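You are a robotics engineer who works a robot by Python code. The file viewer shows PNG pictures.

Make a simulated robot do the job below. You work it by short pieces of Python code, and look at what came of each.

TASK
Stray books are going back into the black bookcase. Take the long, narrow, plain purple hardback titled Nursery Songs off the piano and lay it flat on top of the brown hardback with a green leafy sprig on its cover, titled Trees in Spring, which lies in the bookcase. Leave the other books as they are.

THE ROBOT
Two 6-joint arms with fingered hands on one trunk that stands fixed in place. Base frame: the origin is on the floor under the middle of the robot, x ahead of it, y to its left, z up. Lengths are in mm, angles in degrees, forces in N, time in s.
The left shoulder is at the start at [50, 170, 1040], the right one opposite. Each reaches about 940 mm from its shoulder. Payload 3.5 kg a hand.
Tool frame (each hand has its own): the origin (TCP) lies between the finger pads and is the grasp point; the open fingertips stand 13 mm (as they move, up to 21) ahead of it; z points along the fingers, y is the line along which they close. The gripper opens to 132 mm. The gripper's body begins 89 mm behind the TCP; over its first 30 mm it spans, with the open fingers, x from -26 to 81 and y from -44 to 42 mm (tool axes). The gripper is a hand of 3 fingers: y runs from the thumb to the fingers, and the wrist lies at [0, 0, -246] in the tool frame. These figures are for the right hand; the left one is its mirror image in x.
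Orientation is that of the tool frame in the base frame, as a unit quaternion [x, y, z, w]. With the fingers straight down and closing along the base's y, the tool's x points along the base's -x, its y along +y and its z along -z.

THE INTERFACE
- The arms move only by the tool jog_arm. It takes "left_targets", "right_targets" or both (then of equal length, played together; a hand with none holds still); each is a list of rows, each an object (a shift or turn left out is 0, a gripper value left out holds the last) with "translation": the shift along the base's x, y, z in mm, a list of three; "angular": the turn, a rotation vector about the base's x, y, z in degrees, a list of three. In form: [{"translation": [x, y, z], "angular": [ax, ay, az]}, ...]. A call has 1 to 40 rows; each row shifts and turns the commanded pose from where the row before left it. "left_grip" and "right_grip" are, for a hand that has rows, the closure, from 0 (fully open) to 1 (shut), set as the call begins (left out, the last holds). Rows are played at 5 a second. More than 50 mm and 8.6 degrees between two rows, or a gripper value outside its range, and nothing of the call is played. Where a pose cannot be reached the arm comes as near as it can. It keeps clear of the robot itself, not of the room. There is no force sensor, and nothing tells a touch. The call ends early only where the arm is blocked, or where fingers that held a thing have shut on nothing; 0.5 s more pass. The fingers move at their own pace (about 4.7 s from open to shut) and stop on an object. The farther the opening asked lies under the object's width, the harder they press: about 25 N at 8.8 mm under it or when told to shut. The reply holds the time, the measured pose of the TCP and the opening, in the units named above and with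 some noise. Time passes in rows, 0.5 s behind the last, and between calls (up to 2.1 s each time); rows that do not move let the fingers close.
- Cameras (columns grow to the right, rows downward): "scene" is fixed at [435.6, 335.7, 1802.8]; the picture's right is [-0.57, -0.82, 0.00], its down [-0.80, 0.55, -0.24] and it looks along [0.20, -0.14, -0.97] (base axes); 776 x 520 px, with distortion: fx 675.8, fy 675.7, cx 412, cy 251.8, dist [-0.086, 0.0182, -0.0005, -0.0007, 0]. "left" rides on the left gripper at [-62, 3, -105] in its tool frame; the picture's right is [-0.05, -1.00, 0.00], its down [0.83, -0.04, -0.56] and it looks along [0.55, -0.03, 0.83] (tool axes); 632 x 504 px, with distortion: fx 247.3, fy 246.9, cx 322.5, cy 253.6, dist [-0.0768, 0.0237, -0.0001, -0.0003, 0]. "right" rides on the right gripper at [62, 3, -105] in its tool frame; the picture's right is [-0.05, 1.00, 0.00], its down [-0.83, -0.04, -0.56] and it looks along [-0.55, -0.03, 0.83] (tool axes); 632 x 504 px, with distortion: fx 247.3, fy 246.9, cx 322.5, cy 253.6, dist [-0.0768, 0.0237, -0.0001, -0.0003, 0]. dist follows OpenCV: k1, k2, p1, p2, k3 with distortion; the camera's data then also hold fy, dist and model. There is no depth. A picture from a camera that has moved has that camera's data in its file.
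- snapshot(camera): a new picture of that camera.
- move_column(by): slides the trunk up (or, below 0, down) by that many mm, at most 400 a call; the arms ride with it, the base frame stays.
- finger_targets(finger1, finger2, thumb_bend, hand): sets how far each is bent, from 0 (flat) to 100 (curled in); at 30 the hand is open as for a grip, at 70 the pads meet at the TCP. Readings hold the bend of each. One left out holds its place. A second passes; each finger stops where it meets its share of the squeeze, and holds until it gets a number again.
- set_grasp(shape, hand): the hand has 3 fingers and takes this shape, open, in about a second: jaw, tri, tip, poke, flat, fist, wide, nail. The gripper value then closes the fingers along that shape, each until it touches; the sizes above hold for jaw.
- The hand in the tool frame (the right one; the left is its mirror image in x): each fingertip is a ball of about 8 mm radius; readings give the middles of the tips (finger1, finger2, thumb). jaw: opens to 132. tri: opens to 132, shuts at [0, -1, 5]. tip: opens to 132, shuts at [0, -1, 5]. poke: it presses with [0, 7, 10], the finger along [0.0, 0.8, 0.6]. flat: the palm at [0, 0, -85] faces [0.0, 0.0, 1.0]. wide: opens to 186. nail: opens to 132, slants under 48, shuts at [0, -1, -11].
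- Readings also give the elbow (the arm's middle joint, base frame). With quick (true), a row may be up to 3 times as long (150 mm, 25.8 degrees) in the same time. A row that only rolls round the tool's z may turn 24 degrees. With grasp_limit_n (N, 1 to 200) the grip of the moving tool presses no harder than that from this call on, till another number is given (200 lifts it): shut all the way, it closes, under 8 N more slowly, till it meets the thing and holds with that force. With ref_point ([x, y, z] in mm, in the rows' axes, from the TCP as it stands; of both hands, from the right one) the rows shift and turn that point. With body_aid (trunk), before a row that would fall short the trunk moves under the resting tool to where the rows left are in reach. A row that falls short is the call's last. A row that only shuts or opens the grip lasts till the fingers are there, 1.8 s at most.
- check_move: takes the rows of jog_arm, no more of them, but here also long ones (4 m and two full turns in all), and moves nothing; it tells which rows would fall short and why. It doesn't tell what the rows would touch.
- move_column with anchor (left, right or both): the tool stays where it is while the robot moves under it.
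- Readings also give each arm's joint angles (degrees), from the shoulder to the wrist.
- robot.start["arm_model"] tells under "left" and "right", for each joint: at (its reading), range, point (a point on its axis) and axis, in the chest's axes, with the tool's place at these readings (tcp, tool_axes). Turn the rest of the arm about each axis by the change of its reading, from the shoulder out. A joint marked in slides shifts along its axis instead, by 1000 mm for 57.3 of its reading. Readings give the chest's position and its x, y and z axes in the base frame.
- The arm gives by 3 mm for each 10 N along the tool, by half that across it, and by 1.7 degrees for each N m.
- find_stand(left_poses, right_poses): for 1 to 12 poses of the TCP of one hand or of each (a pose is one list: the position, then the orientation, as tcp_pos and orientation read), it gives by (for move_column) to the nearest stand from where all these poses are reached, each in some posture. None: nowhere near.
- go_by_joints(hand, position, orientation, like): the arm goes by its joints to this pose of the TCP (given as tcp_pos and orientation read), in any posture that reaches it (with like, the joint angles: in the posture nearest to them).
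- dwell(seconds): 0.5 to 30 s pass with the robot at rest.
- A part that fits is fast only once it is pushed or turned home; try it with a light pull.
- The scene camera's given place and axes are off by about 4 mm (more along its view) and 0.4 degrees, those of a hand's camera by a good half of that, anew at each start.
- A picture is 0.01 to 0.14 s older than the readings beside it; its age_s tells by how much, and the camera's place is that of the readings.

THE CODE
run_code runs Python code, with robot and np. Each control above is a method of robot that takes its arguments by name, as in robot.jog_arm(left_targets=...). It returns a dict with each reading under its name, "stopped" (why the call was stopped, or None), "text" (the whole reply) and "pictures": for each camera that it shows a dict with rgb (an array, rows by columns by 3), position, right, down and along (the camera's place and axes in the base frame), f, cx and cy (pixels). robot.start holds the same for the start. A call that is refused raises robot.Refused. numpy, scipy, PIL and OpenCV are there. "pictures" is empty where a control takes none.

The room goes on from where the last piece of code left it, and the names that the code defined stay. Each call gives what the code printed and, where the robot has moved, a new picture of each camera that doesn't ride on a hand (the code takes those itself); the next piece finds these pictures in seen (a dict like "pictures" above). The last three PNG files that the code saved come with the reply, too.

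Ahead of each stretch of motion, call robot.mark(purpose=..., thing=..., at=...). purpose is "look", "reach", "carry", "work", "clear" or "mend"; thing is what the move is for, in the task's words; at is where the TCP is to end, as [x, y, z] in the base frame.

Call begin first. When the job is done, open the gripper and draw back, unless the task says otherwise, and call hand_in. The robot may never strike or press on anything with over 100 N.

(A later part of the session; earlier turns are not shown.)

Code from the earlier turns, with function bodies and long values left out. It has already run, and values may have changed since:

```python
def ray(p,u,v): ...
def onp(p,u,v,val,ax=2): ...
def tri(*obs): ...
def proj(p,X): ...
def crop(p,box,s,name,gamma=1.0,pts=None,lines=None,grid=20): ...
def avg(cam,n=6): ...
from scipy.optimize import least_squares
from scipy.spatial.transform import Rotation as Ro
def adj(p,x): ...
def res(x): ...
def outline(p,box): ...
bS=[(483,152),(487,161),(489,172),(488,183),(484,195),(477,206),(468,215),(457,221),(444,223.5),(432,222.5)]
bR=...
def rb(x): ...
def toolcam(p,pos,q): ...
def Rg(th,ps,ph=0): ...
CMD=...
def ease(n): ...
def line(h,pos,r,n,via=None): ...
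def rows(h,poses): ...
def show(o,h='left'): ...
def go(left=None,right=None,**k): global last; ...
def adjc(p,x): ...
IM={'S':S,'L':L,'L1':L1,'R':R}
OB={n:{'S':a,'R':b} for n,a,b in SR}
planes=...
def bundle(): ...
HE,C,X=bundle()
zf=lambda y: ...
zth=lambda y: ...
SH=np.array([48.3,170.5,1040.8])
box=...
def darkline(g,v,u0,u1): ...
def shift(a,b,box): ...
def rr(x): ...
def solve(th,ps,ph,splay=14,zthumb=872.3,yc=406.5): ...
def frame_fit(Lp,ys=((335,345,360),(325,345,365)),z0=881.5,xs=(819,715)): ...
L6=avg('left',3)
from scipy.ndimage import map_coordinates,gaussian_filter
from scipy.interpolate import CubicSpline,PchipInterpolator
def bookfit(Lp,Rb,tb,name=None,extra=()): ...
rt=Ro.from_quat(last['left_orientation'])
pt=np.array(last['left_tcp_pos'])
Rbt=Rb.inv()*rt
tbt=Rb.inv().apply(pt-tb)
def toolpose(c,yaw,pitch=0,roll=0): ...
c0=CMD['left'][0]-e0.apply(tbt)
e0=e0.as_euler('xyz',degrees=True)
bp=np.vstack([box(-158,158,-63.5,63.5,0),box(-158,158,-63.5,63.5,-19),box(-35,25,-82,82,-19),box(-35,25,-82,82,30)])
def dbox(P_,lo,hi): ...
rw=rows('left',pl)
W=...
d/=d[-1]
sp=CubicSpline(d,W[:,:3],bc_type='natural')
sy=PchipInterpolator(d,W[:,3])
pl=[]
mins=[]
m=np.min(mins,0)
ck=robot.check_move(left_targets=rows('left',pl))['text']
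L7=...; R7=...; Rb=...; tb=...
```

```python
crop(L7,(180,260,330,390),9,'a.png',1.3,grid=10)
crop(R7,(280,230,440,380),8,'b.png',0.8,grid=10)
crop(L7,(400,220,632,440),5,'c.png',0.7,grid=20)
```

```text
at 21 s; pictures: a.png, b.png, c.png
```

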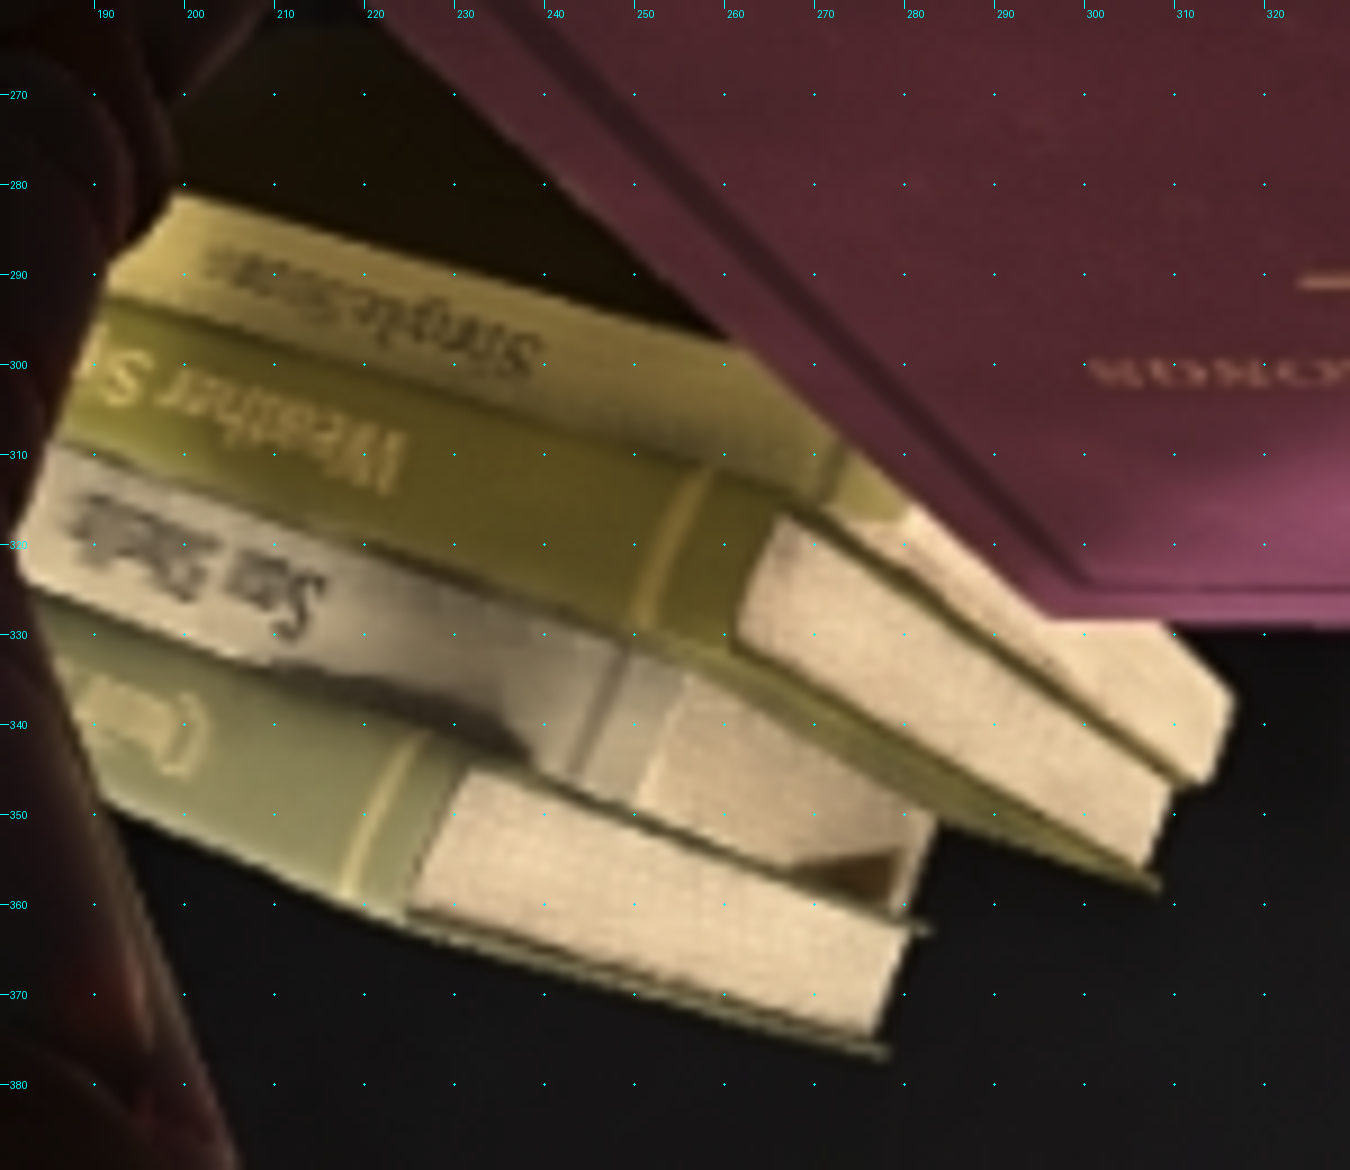

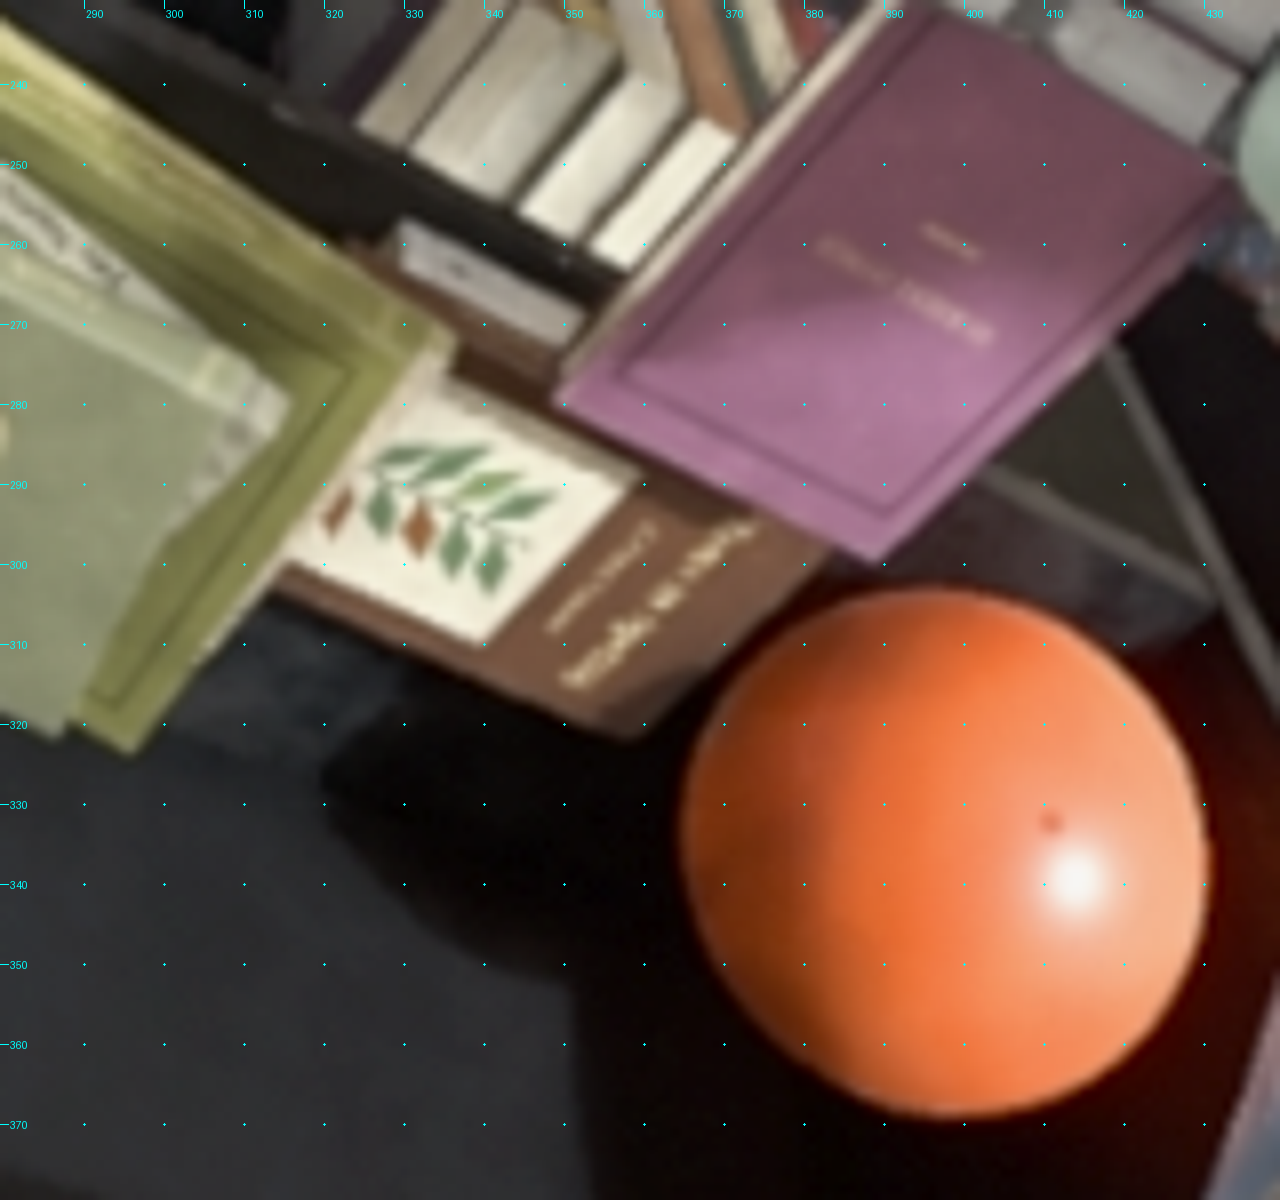

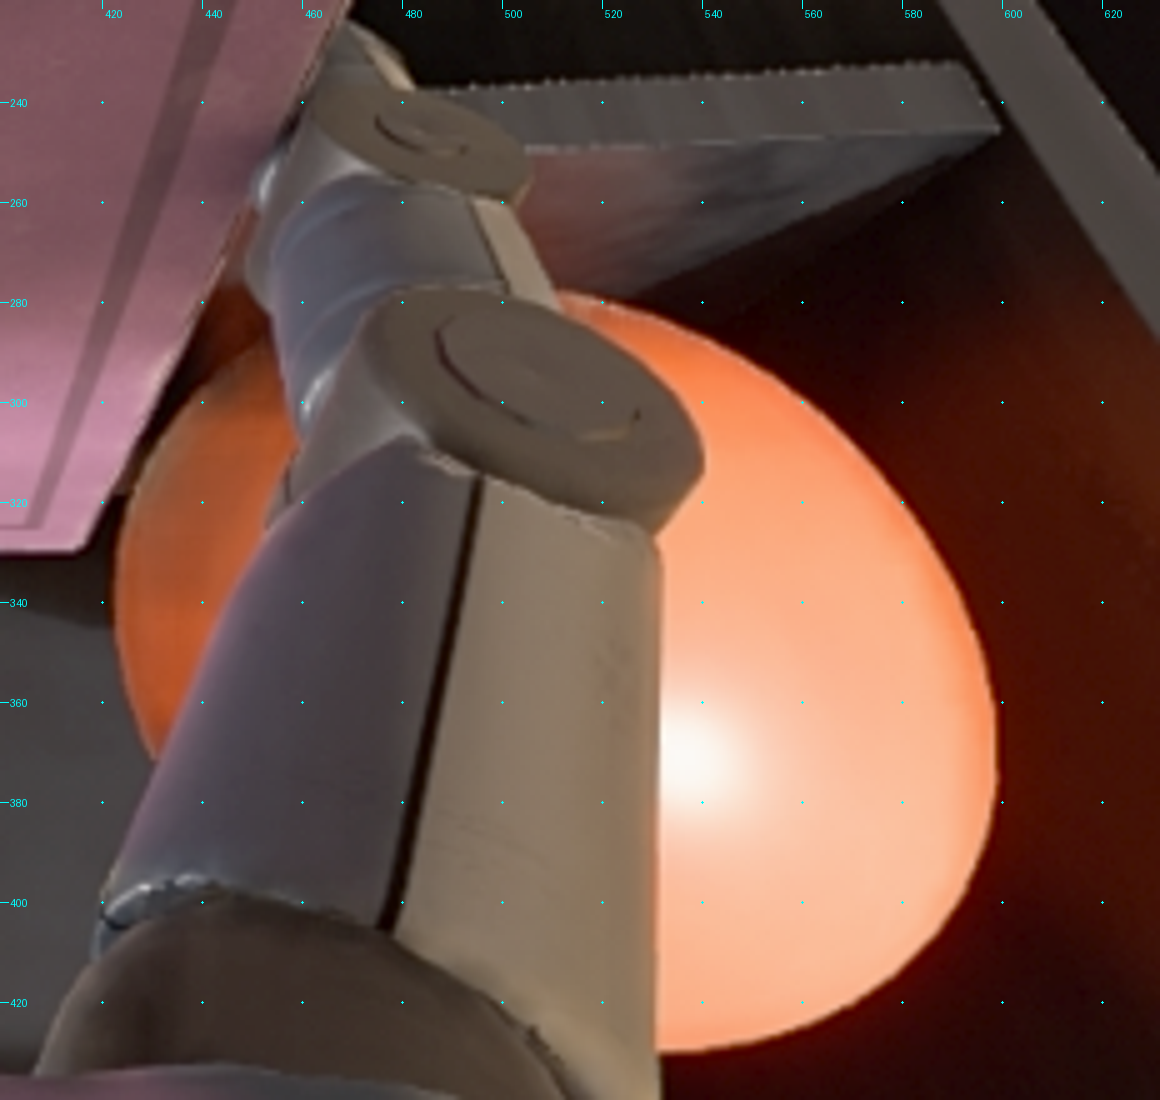

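```python
IM.update(L7=L7,R7=R7)
OB['panel']['R7']=(359.5,288.7); OB['balldot']['R7']=(410.8,332.2); OB['greenframe']['R7']=(323.3,276); OB['leaf1']['R7']=(349.8,290.3); OB['leaf2']['R7']=(345.5,287.8); OB['leaf3']['R7']=(341.7,284.5)
OB['panelB']={'R':(362,201.5),'R7':(339.5,310.2)}; planes[2].append('panelB')
OB['brownBL']={'R':(393.7,206.2),'R7':(358.5,322.7)}; planes[2].append('brownBL')
OB['quilt']['L7']=(224.5,362.3)
OB['greenBL']={'L7':(308.5,358.3),'R7':(296,324)}
OB['pBL']={'S':(570.8,147.3),'L7':(295.5,328.4),'R7':(348.3,279.7)}
OB['pframeBL']={'L7':(300,324.4),'R7':(356.8,276)}
OB['pframeFL']={'L7':(406.5,325),'R7':(390.5,293.6)}
OB['creamFL']={'S':(575,137),'R':(322.8,154.8),'L7':(279.5,317.5)}
OB['shelfL']={'L7':(599.5,245.3),'R7':(430.5,305),'R':(473.5,139.3)}
OB['foot']['L7']=(38,102); OB['foot']['R7']=(146,52)
HE,C,X=bundle()
for n in ['panel','panelB','brownBL','balldot','greenframe','quilt','greenBL','pBL','pframeBL','pframeFL','creamFL','shelfL','chip2','bar1','l3']: print(n,X[n].round(1))
bL=[(452,289),(440,296.5),(428,309),(423.3,324),(422.3,340),(425,358),(431,371),(512,277.3),(540,285),(560,298),(580,319.5),(594,346),(599.2,372),(593,397),(578,413.5),(556,425.5),(533,430.2)]
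bR7=[(364.4,333),(368,318),(380,306.5),(396,302.7),(412,306.5),(425,318.5),(430.6,338),(426,354.5),(414,365.5),(399,369.6),(384,365.7),(370,351.5)]
def rb(x):
    r=[]
    for p,pts in((C['S'],bS),(C['R'],bR),(C['L7'],bL),(C['R7'],bR7)):
        for uv in pts:
            o,d=ray(p,*uv); r.append(np.linalg.norm(np.cross(x[:3]-o,d))-x[3])
    return r
b=least_squares(rb,[750,30,640,85]); print('ball',b.x.round(1),np.round(b.fun,1)); BALL=b.x
zc=X['creamFL'][2]
print('cream edge R',[onp(C['R'],*q,zc).round(1) for q in[(322.8,155),(324.8,190),(326.7,225)]],'L7 back top',onp(C['L7'],314,346.3,zc).round(1))
for y in(-218,-220,-222): print(y,onp(C['L7'],314,346.3,y,1).round(1),onp(C['L7'],317,337,y,1).round(1),onp(C['L7'],309,329,y,1).round(1))
print('back wall',[onp(C['R7'],*q,X['shelfL'][2]).round(0) for q in[(300,322),(318,327)]])
Lt=toolcam(C['L7'],last['left_tcp_pos'],last['left_orientation'])
Rb,tb=bookfit(L7,Rb,tb); rt=Ro.from_quat(last['left_orientation']); pt=np.array(last['left_tcp_pos'])
Rbt=Rb.inv()*rt; tbt=Rb.inv().apply(pt-tb)
J=[onp(Lt,505,296,-9,0)+[9,0,0],onp(Lt,484,246,-8,0)+[8,0,0],onp(Lt,120,252.5,-20.5,0)+[8.5,0,0],onp(Lt,148,208.5,-20,0)+[8,0,0]]
print(np.round(J,1)); print('in book',(tbt+Rbt.apply(J)).round(1),(tbt+Rbt.apply(last['left_fingertips'])).round(1))
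```

```text
[[-3.05 -3.68  4.03 -0.34  0.38  0.19]
 [ 1.2  -0.03 -0.03 -0.14 -0.04  0.18]
 [-0.87  1.21 -2.64  0.01 -0.01  0.11]] 31.163973858748097
panel [ 702.  -133.   581.1]
panelB [ 795.5 -132.9  581.1]
brownBL [810.6 -56.2 581.1]
balldot [694.3   7.7 669.3]
greenframe [ 687.1 -253.7  625. ]
quilt [ 690.8 -288.7  658.4]
greenBL [ 859.8 -231.5  628.5]
pBL [ 667.2 -197.9  622.3]
pframeBL [ 648.  -187.5  622.8]
pframeFL [648.7 -85.4 622.9]
creamFL [ 679.5 -222.8  607.1]
shelfL [673.1 127.3 533.5]
chip2 [ 672.4 -161.9  951.2]
bar1 [777.7 459.3 882.2]
l3 [693.6 457.  863.3]
ball [762.1  35.6 620.4  89. ] [-0.5 -0.1 -0.1 -0.9 -1.4 -1.4 -0.2  0.5  0.1 -0.4  0.6 -0.4 -0.   0.5  0.5  1.7  0.5  0.9  0.5 -0.1  0.  -0.3 -3.5 -1.2  1.8  0.7 -0.3 -0.5 -1.8
 -1.4  0.3 -0.4 -1.5 -1.9 -1.2 -0.9 -1.4 -1.1 -0.5  0.1  1.4  0.6  0.6  2.4  2.6  1.7  1.5  0.9  2.2  1.6 -1.3]
cream edge R [array([ 679.5, -219.5,  607.1]), array([ 753.5, -219.1,  607.1]), array([ 839.3, -218.8,  607.1])] L7 back top [ 862.  -224.1  607.1]
-218 [ 837.2 -218.   611.3] [ 854.6 -218.   592. ] [ 795.6 -218.   592. ]
-220 [ 845.4 -220.   609.9] [ 863.  -220.   590.3] [ 802.9 -220.   590.2]
-222 [ 853.5 -222.   608.5] [ 871.5 -222.   588.5] [ 810.3 -222.   588.5]
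back wall [array([ 949., -178.,  534.]), array([ 939., -117.,  534.])]
book [ 513.5 -136.2  619.8] [-0.2 -0.6 -0.1] 25 1.2
[[  0.  -58.8 -46.3]
 [  0.  -70.7 -13.1]
 [-12.   59.9 -46.4]
 [-12.   70.4 -15. ]]
in book [[-10.1  63.4  37.6]
 [  6.2  70.4   7.1]
 [-48.8 -49.5  37.1]
 [-38.6 -64.    9.1]] [[-30.6 -67.4  -9.9]
 [ -6.9 -64.1   0.3]
 [ 13.3  71.1  -7.2]]
at 21 s; pictures: none, as the robot has not moved
```

```python
robot.mark(purpose='carry',thing='purple hardback Nursery Songs',at=[735,-137,598])
ep=pt-CMD['left'][0]; er=rt*CMD['left'][1].inv()
def cmdpose(c,yaw,pitch=0,roll=0):
    p_,r_=toolpose(c,yaw,pitch,roll); return p_-ep,er.inv()*r_
p_,r_=cmdpose([690,-135.5,611],-2)
pl=line('left',p_,r_,11)
ck=robot.check_move(left_targets=rows('left',pl+[cmdpose([745,-137,600],-2.5)]))['text']; print(ck)
if 'short' not in ck:
    o=go(pl)
    L8=avg('left',5); S8=avg('scene',4); R8=avg('right',4)
    Rb,tb=bookfit(L8,Ro.from_euler('z',-2,degrees=True),np.array([690,-135.5,611.]),'a.png')
    crop(S8,(430,70,650,290),6,'b.png',0.7); crop(R8,(270,210,460,380),6,'c.png',0.7)
```

```text
every row is in reach
left fingertips at the last pose, as now bent (base frame): [[713.0, -204.0, 589.0], [736.0, -202.0, 599.0], [762.0, -67.0, 591.0]]
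stopped None t 23.8 pos [685.1, -136.5, 608.2] err [-1.1 -1.   1. ] [0.08 0.02 0.09]
 width 122.7 bend [32.0, 37.0, 32.0] tips [[-12.4, 71.1, 5.9], [12.2, 62.7, 5.9], [0.0, -73.6, 2.6]] 
 world [[657.4, -203.0, 600.5], [681.2, -200.5, 610.7], [706.1, -66.1, 602.8]] 
 joints [-26.6, 70.8, 0.0, 12.3, -3.5, -45.5, -76.8] chest [0.3, -0.7, 1039.1]
book [ 689.3 -135.   611.3] [ 0.1 -0.1 -2. ] 25 1.5
at 24 s; pictures: scene, a.png, b.png, c.png
```

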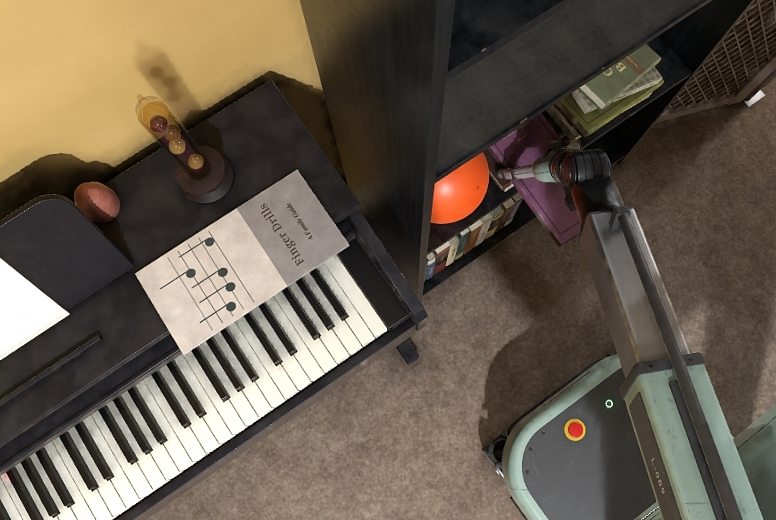

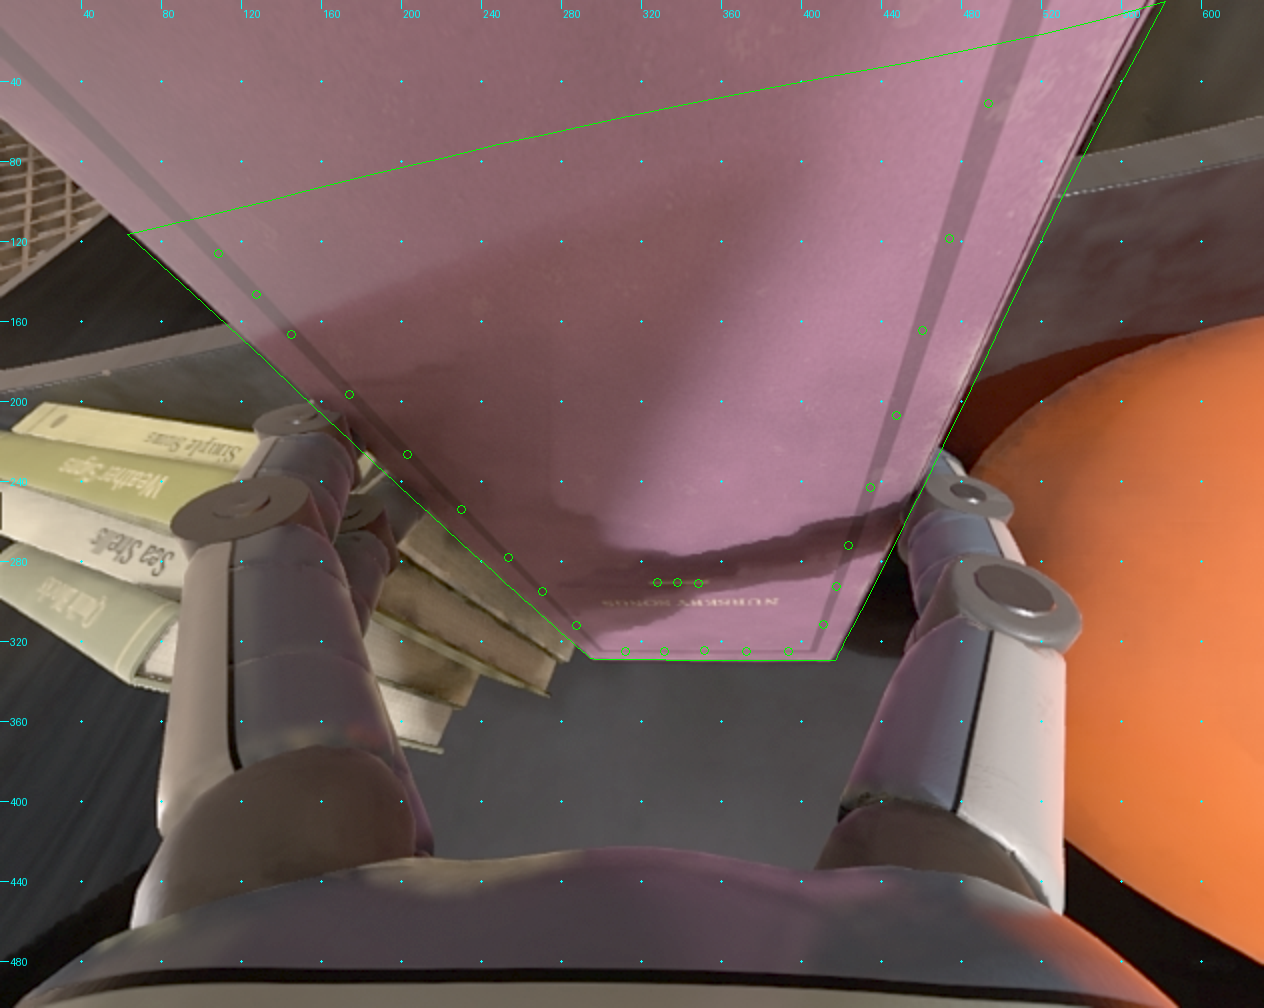

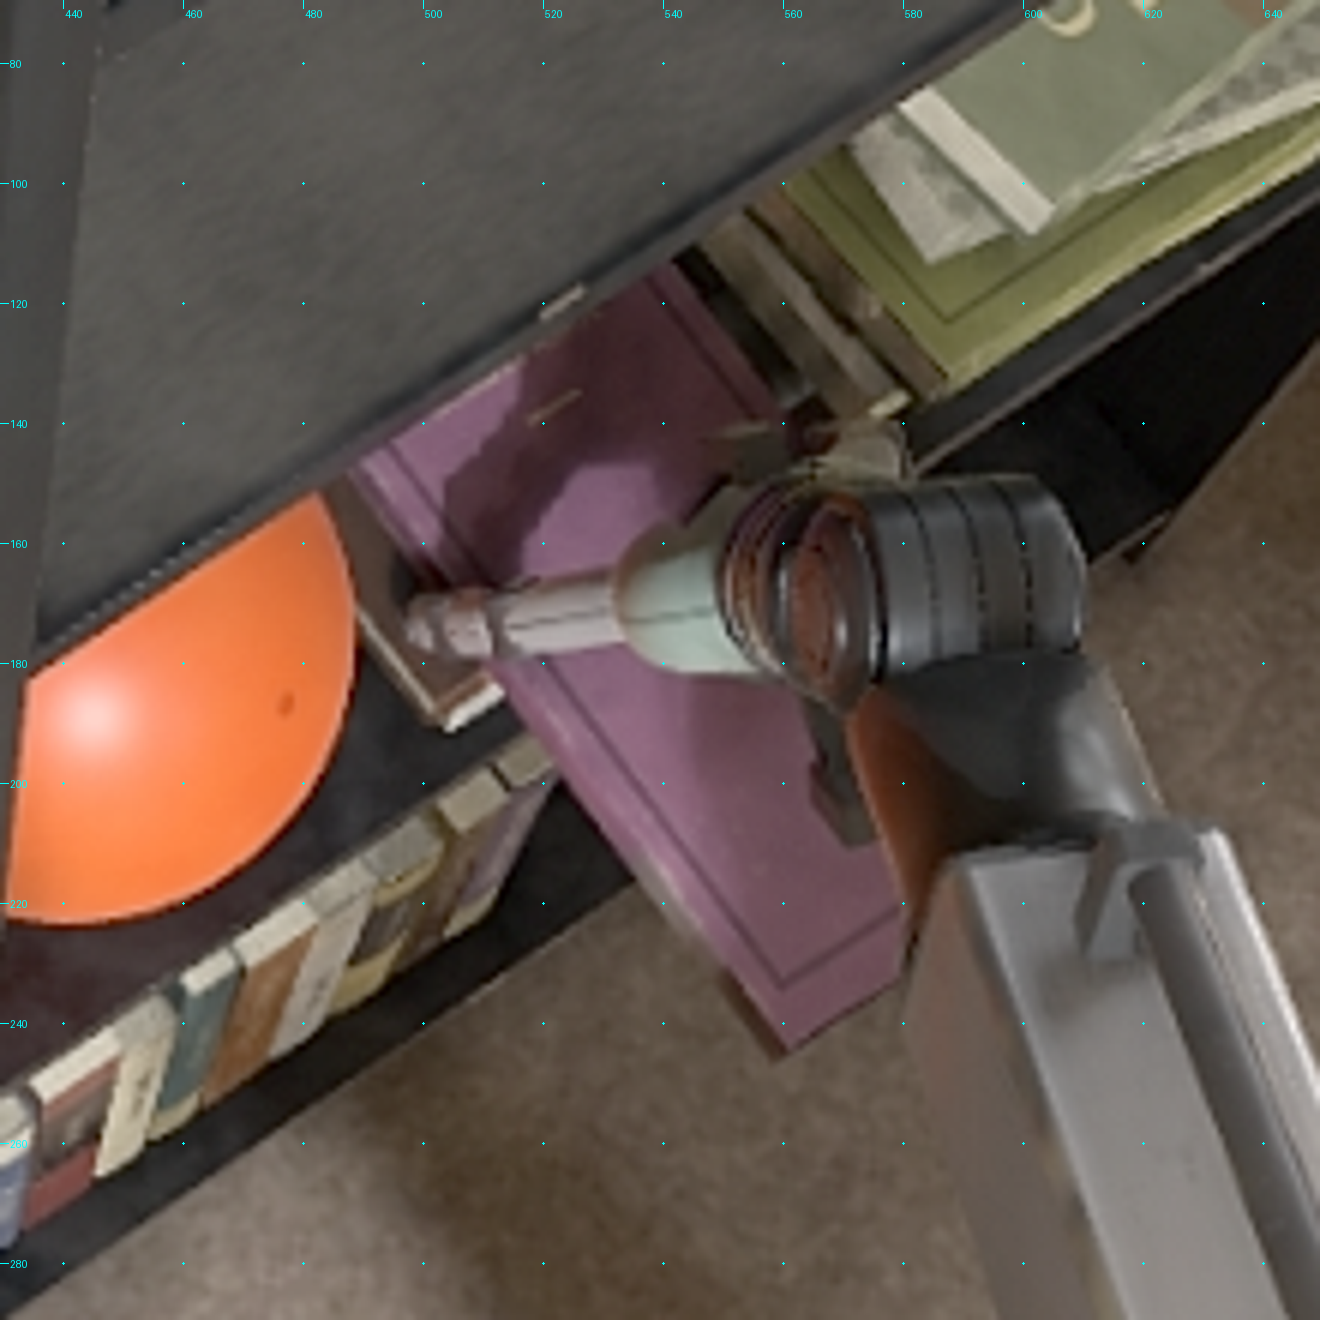

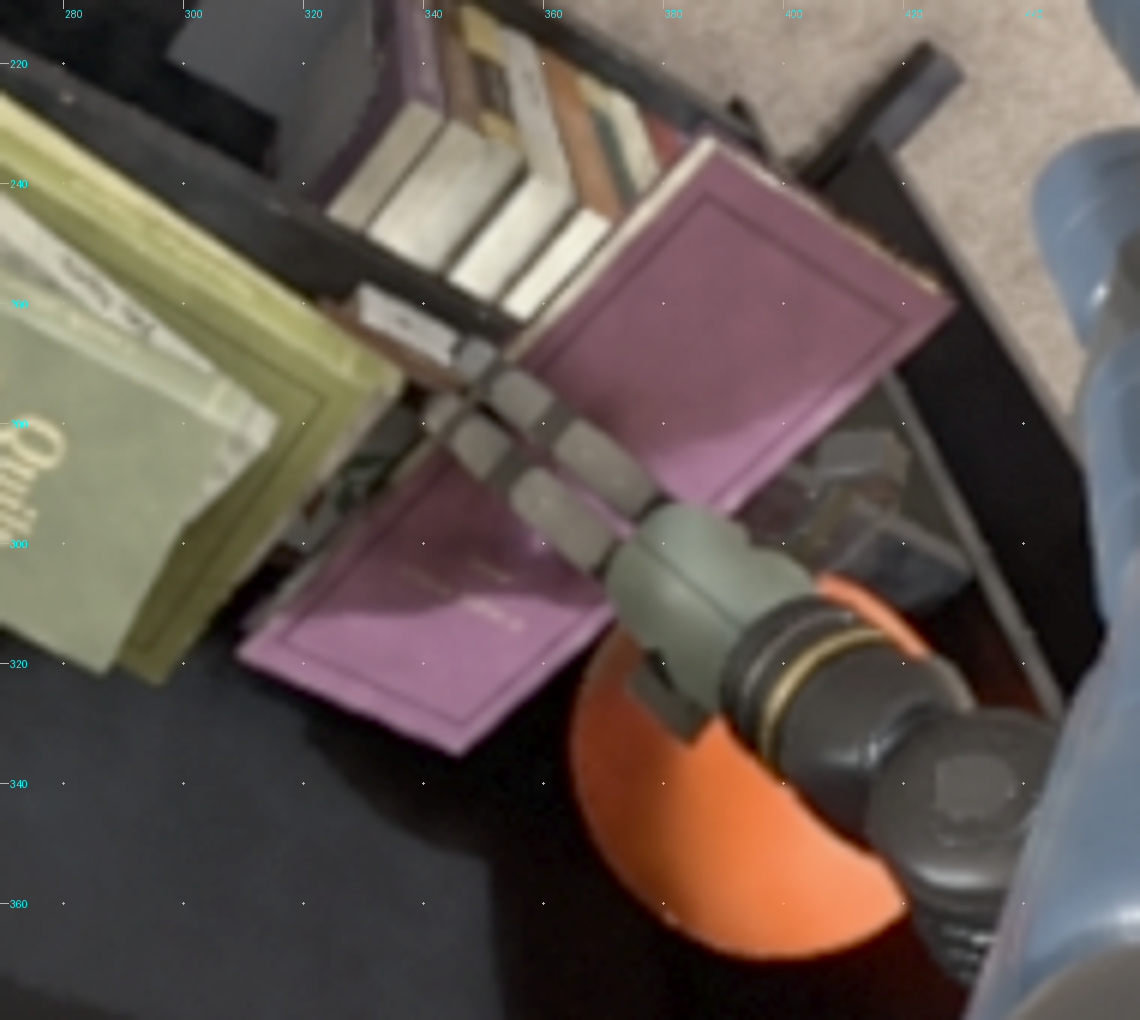

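```python
c8=adjc(L8,HE[1])
m=L8['rgb'].astype(float)
bL8=[(486,231),(505,210),(540,186),(580,170),(630,158),(535,422),(580,452),(630,481)]
print([round(float(np.linalg.norm(np.cross(BALL[:3]-ray(c8,*q)[0],ray(c8,*q)[1]))-BALL[3]),1) for q in bL8])
def rb(x):
    return [np.linalg.norm(np.cross(x[:3]-ray(p,*uv)[0],ray(p,*uv)[1]))-x[3] for p,pts in((C['L7'],bL[2:]),(c8,bL8)) for uv in pts]
print(least_squares(rb,BALL).x.round(1))
print('greenBL',tri((C['L7'],308.5,358.3),(c8,274.5,347.5)),'creamB',tri((C['L7'],314,346.3),(c8,283.5,330.5)),'quilt',tri((C['L7'],224.5,362.3),(c8,66,342)))
print('scene: thumb outer',onp(C['S'],497,175,603).round(1),'book right edge',onp(C['S'],542,113.5,611).round(1),onp(C['S'],558,136,611).round(1),'cream top edge',onp(C['S'],549,108,607).round(1),onp(C['S'],575,137,607).round(1),'bar',onp(C['S'],522,137.5,611).round(1),(tb+Rb.apply([53.5,-1.3,0])).round(1),'near corner',onp(C['S'],560,233.5,611).round(1),(tb+Rb.apply([-141,51.6,0])).round(1))
crop(L8,(160,220,320,390),7,'a.png',0.7,grid=10,lines=[proj(c8,[[x,-220,607] for x in np.linspace(680,860,20)])])
```

```text
[-1.8, -1.8, -2.0, -2.6, -3.1, 0.3, -0.0, 0.5]
[770.9  38.8 618.6  90.5]
greenBL (array([ 863.1, -232.9,  628.1]), [0.4, 0.4]) creamB (array([ 865.5, -225.3,  607.4]), [1.0, 1.0]) quilt (array([ 694.7, -290.8,  658.9]), [0.9, 0.9])
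scene: thumb outer [707.  -56.1 603. ] book right edge [ 755.8 -200.7  611. ] [ 701.4 -197.   611. ] cream top edge [ 758.2 -220.9  607. ] [ 682.  -224.6  607. ] bar [ 738.3 -138.3  611. ] [ 742.7 -138.2  611.4] near corner [547.8 -80.2 611. ] [550.2 -78.5 611.1]
at 24 s; pictures: a.png
```

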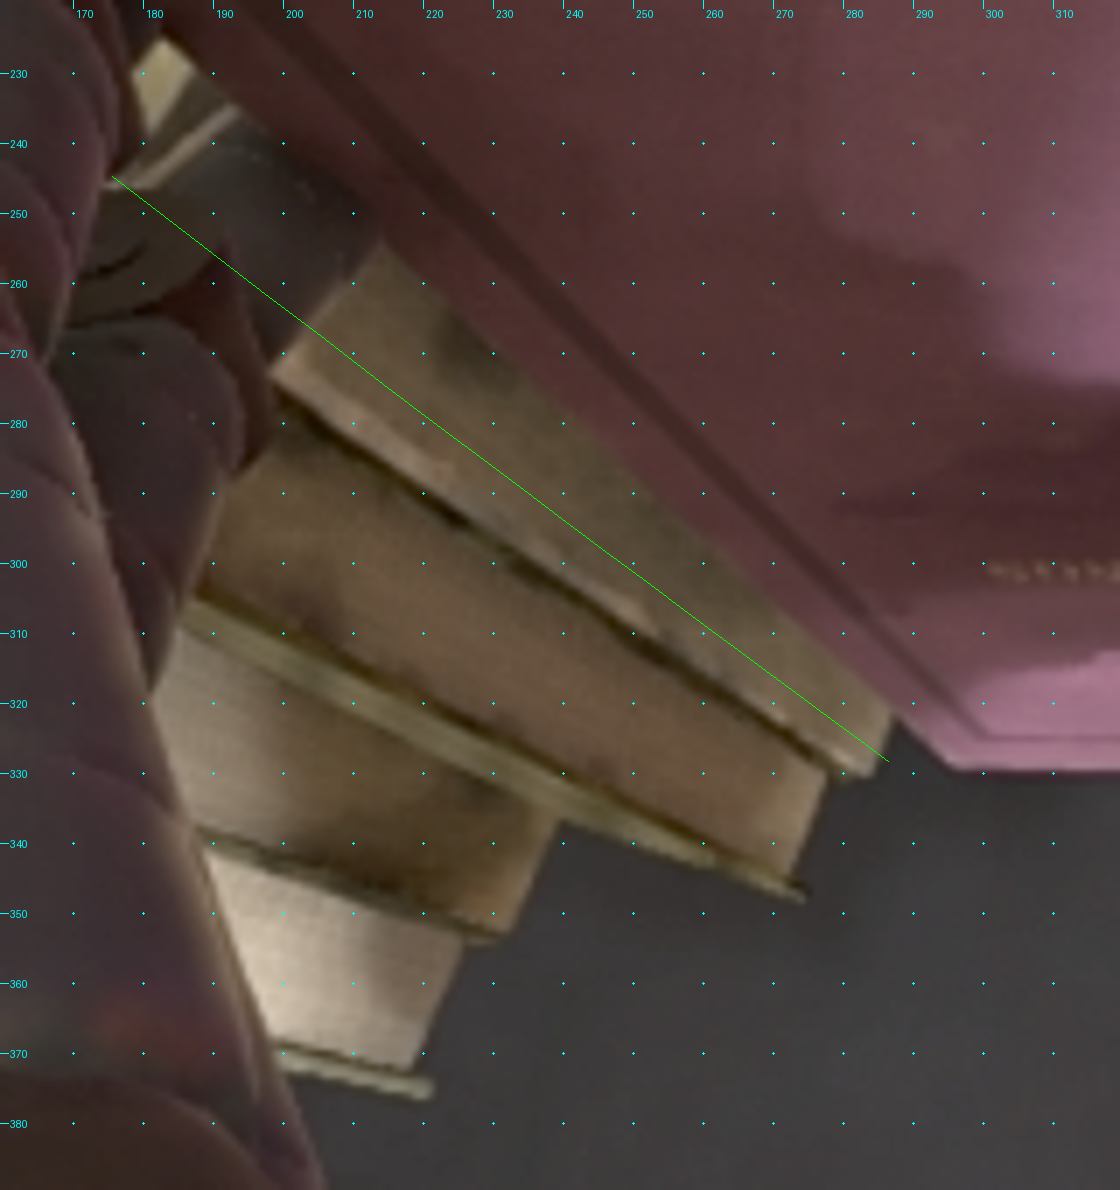

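```python
rt=Ro.from_quat(last['left_orientation']); pt=np.array(last['left_tcp_pos'])
Rbt=Rb.inv()*rt; tbt=Rb.inv().apply(pt-tb); ep=pt-CMD['left'][0]; er=rt*CMD['left'][1].inv()
robot.mark(purpose='carry',thing='purple hardback Nursery Songs',at=[741,-140,597])
pl=[cmdpose(c,-1.8) for c in [(697,-136.5,611),(709,-137.8,610.5),(722,-138.2,610),(734,-138.2,609),(742,-138.2,607),(745,-138.2,604),(745,-138.2,601.5),(745,-138.2,599.7)]]
ck=robot.check_move(left_targets=rows('left',pl))['text']; print(ck)
if 'short' not in ck:
    o=go(pl)
    L9=avg('left',5); S9=avg('scene',4); R9=avg('right',4)
    Rb,tb=bookfit(L9,Ro.from_euler('z',-1.8,degrees=True),np.array([745,-138.2,600.]),'a.png')
    crop(S9,(430,70,650,290),6,'b.png',0.7); crop(R9,(270,210,460,380),6,'c.png',0.7)
```

```text
every row is in reach
left fingertips at the last pose, as now bent (base frame): [[714.0, -206.0, 589.0], [737.0, -203.0, 599.0], [762.0, -68.0, 590.0]]
stopped None t 25.5 pos [740.7, -139.3, 598.3] err [-1.2 -0.6  2.7] [ 0.28 -0.11 -0.19]
 width 122.5 bend [32.0, 37.0, 32.0] tips [[-12.4, 71.1, 5.9], [12.2, 62.7, 5.9], [0.0, -73.6, 2.6]] 
 world [[712.9, -205.7, 590.4], [736.7, -203.3, 600.6], [761.8, -68.9, 593.1]] 
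 joints [-24.6, 71.4, 0.0, 15.3, -2.4, -45.9, -79.4] chest [0.3, -0.7, 1039.2]
book [ 744.  -138.7  600. ] [ 0.1  0.3 -2. ] 25 1.8
at 26 s; pictures: scene, a.png, b.png, c.png
```

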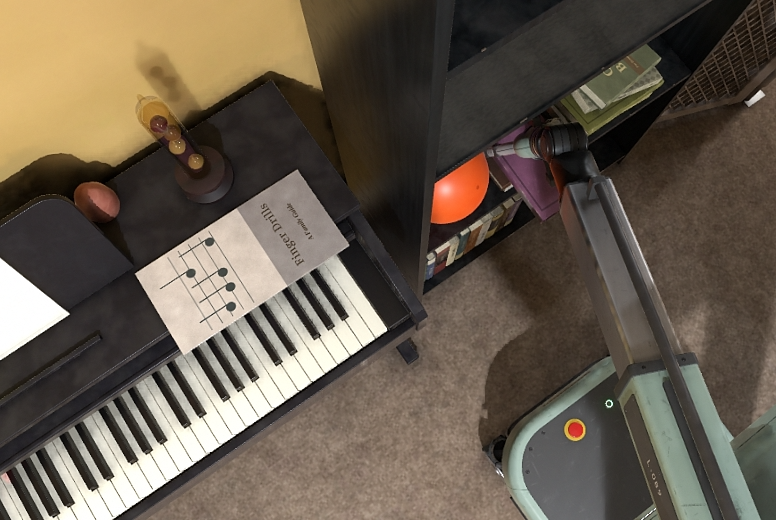

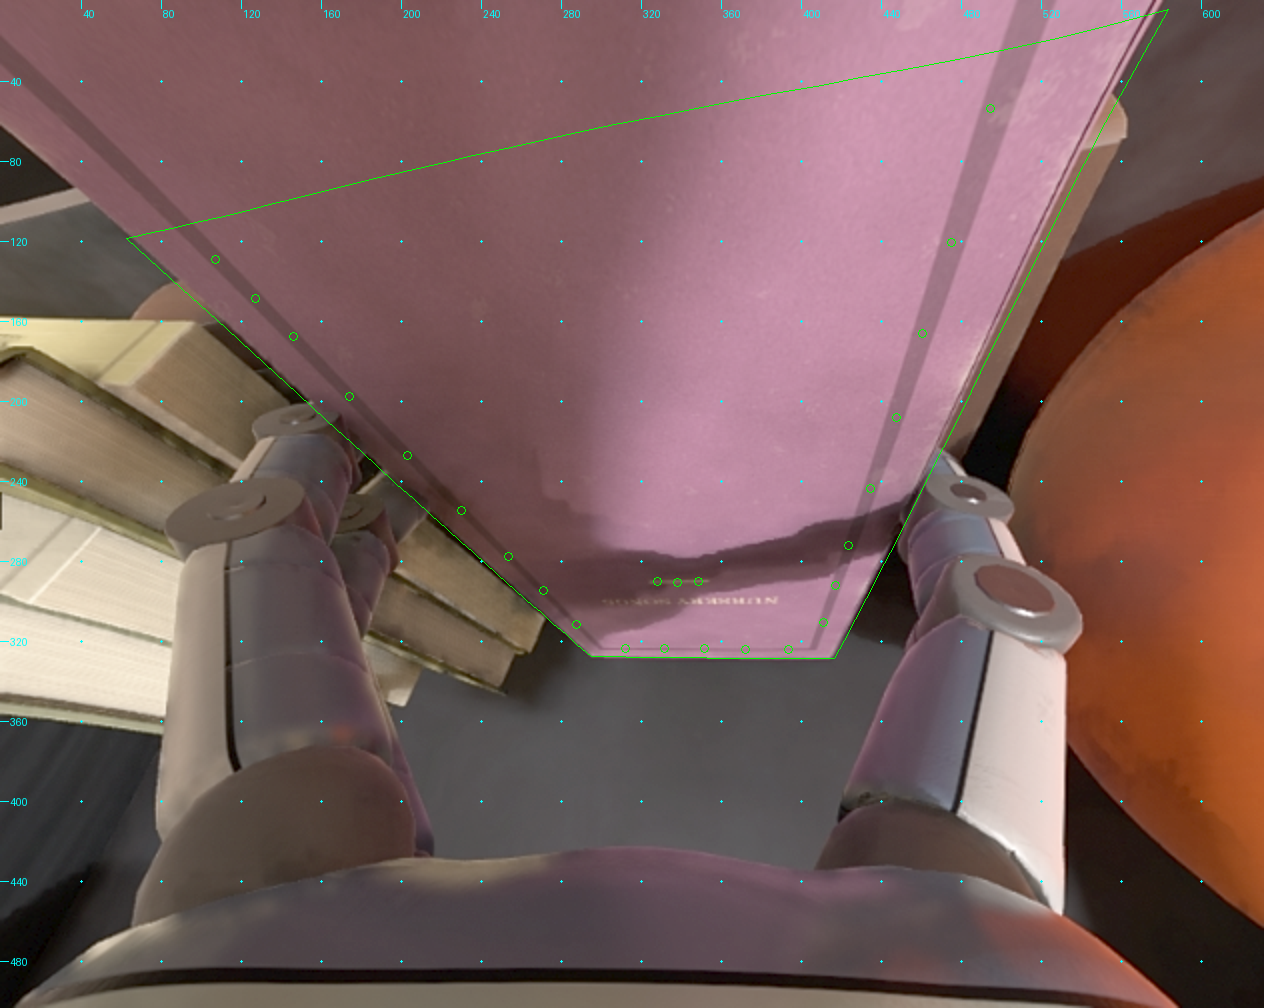

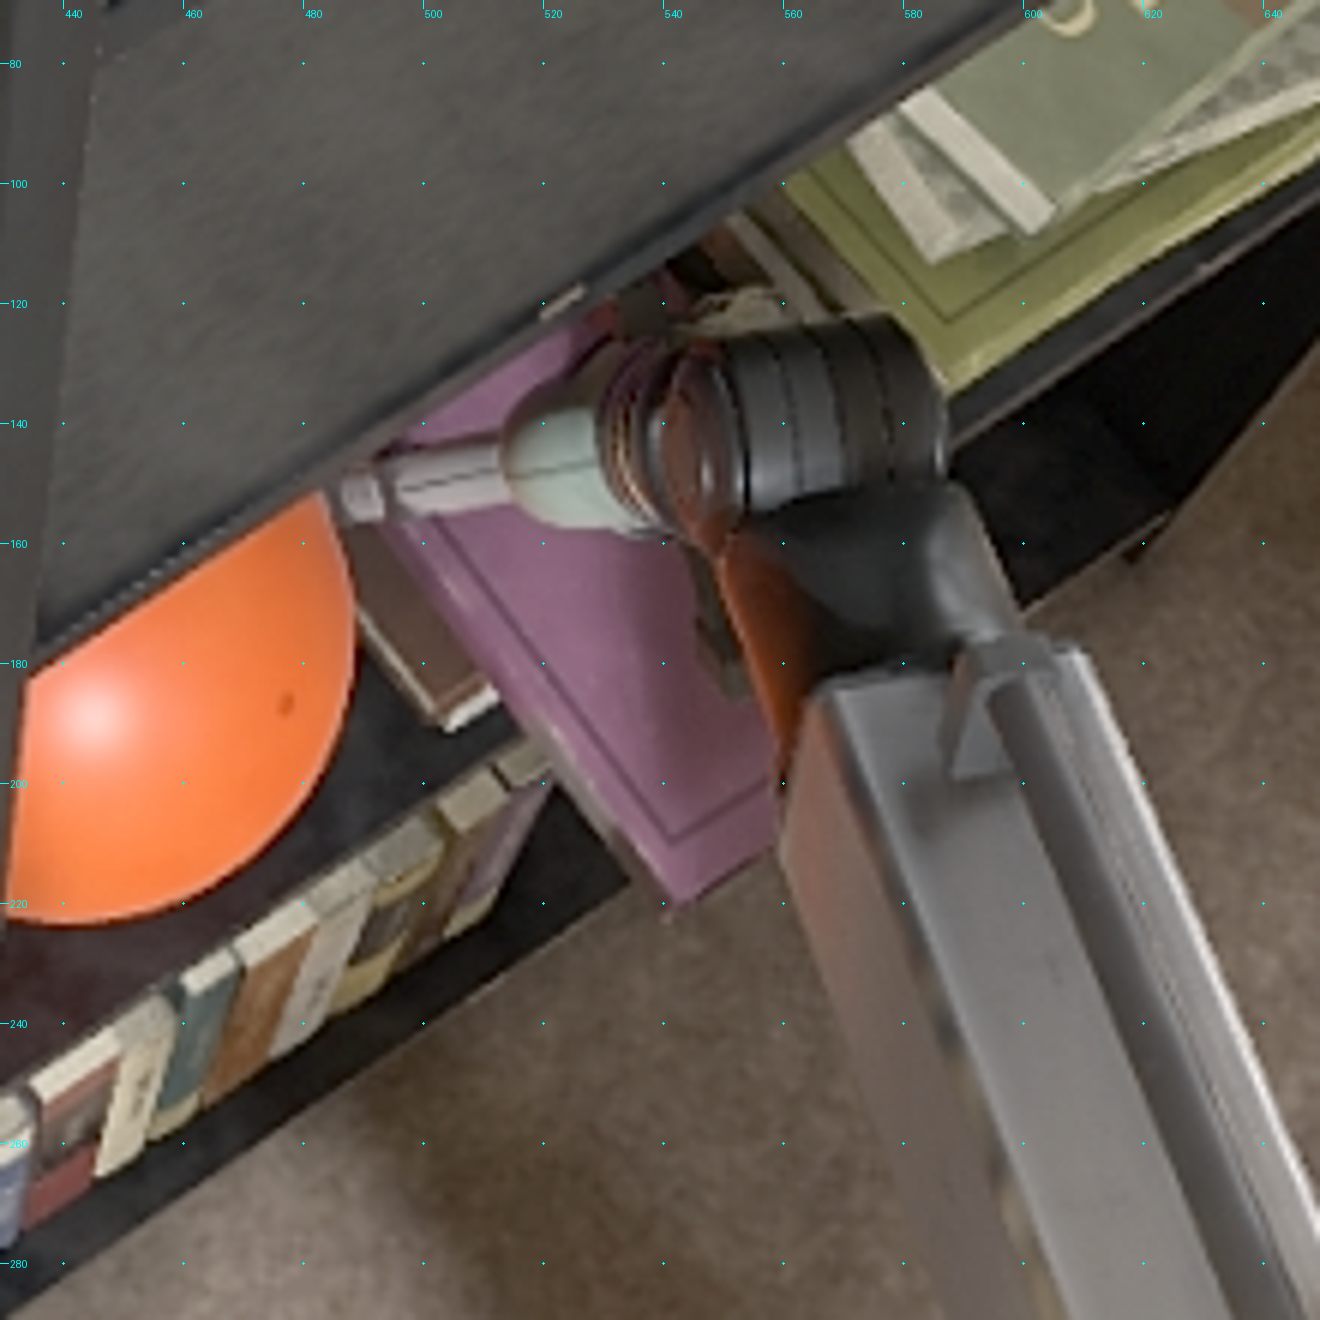

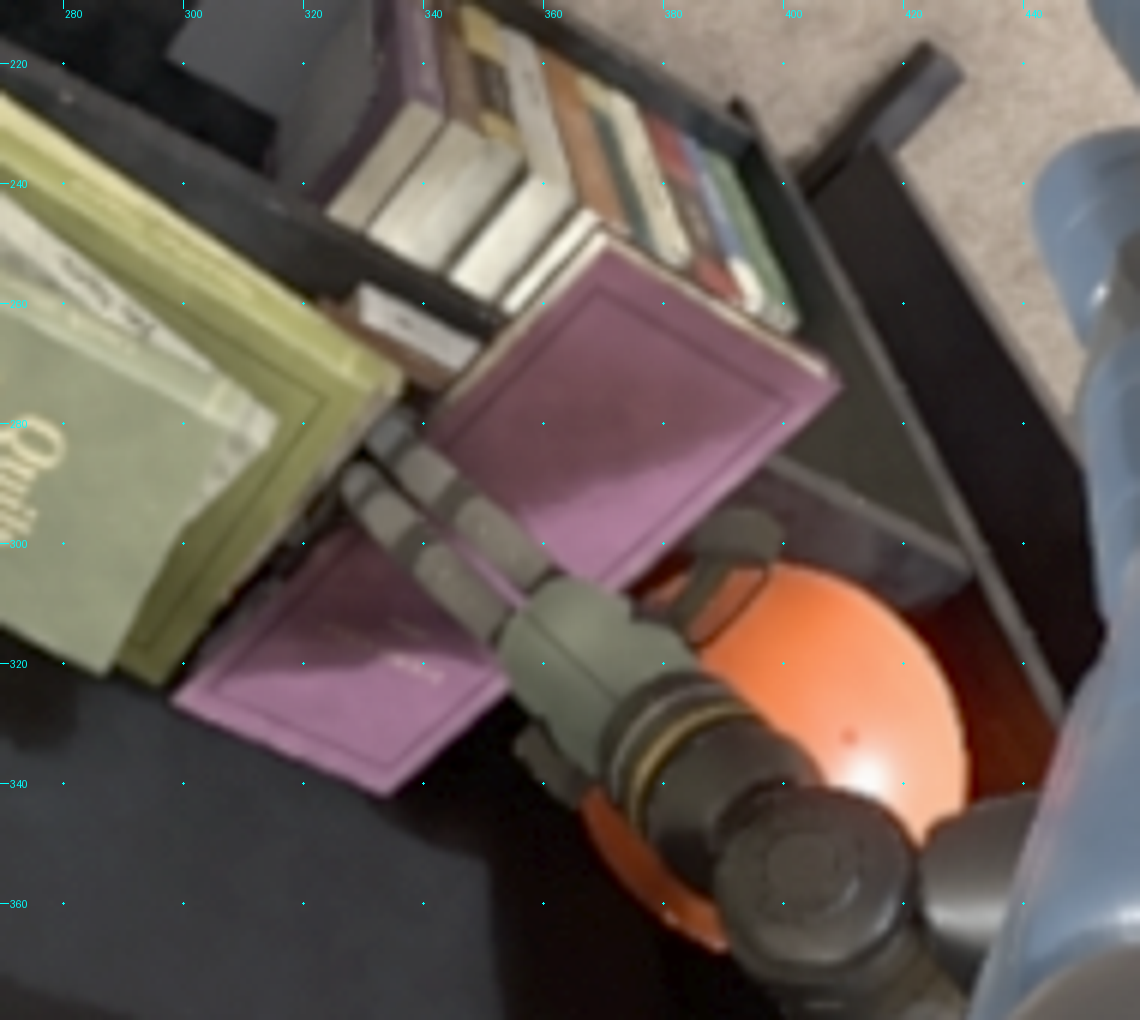

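```python
robot.mark(purpose='clear',thing='purple hardback Nursery Songs',at=[520,-110,760])
o=robot.finger_targets(finger1=28,finger2=32,thumb_bend=29,hand='left'); last=o; show(o)
L10=avg('left',4); S10=avg('scene',4); R10=avg('right',4)
Rb,tb=bookfit(L10,Rb,tb,'a.png')
crop(S10,(430,70,650,290),6,'b.png',0.7); crop(R10,(270,210,460,380),6,'c.png',0.7)
```

```text
stopped None t 26.9 pos [741.2, -138.5, 597.7] err [-0.7  0.2  2.1] [ 0.05  0.04 -0.13]
 width 142.9 bend [29.0, 32.0, 26.0] tips [[-11.5, 74.1, 5.4], [11.3, 70.6, 5.4], [0.1, -84.0, 1.0]] 
 world [[713.2, -208.0, 591.1], [734.1, -209.8, 600.7], [764.5, -57.9, 593.2]] 
 joints [-24.6, 71.3, 0.0, 15.3, -2.0, -46.0, -79.5] chest [-0.0, -0.6, 1039.1]
book [ 745.2 -139.3  598.1] [ 0.1 -0.  -2. ] 25 1.9
at 27 s; pictures: scene, a.png, b.png, c.png
```

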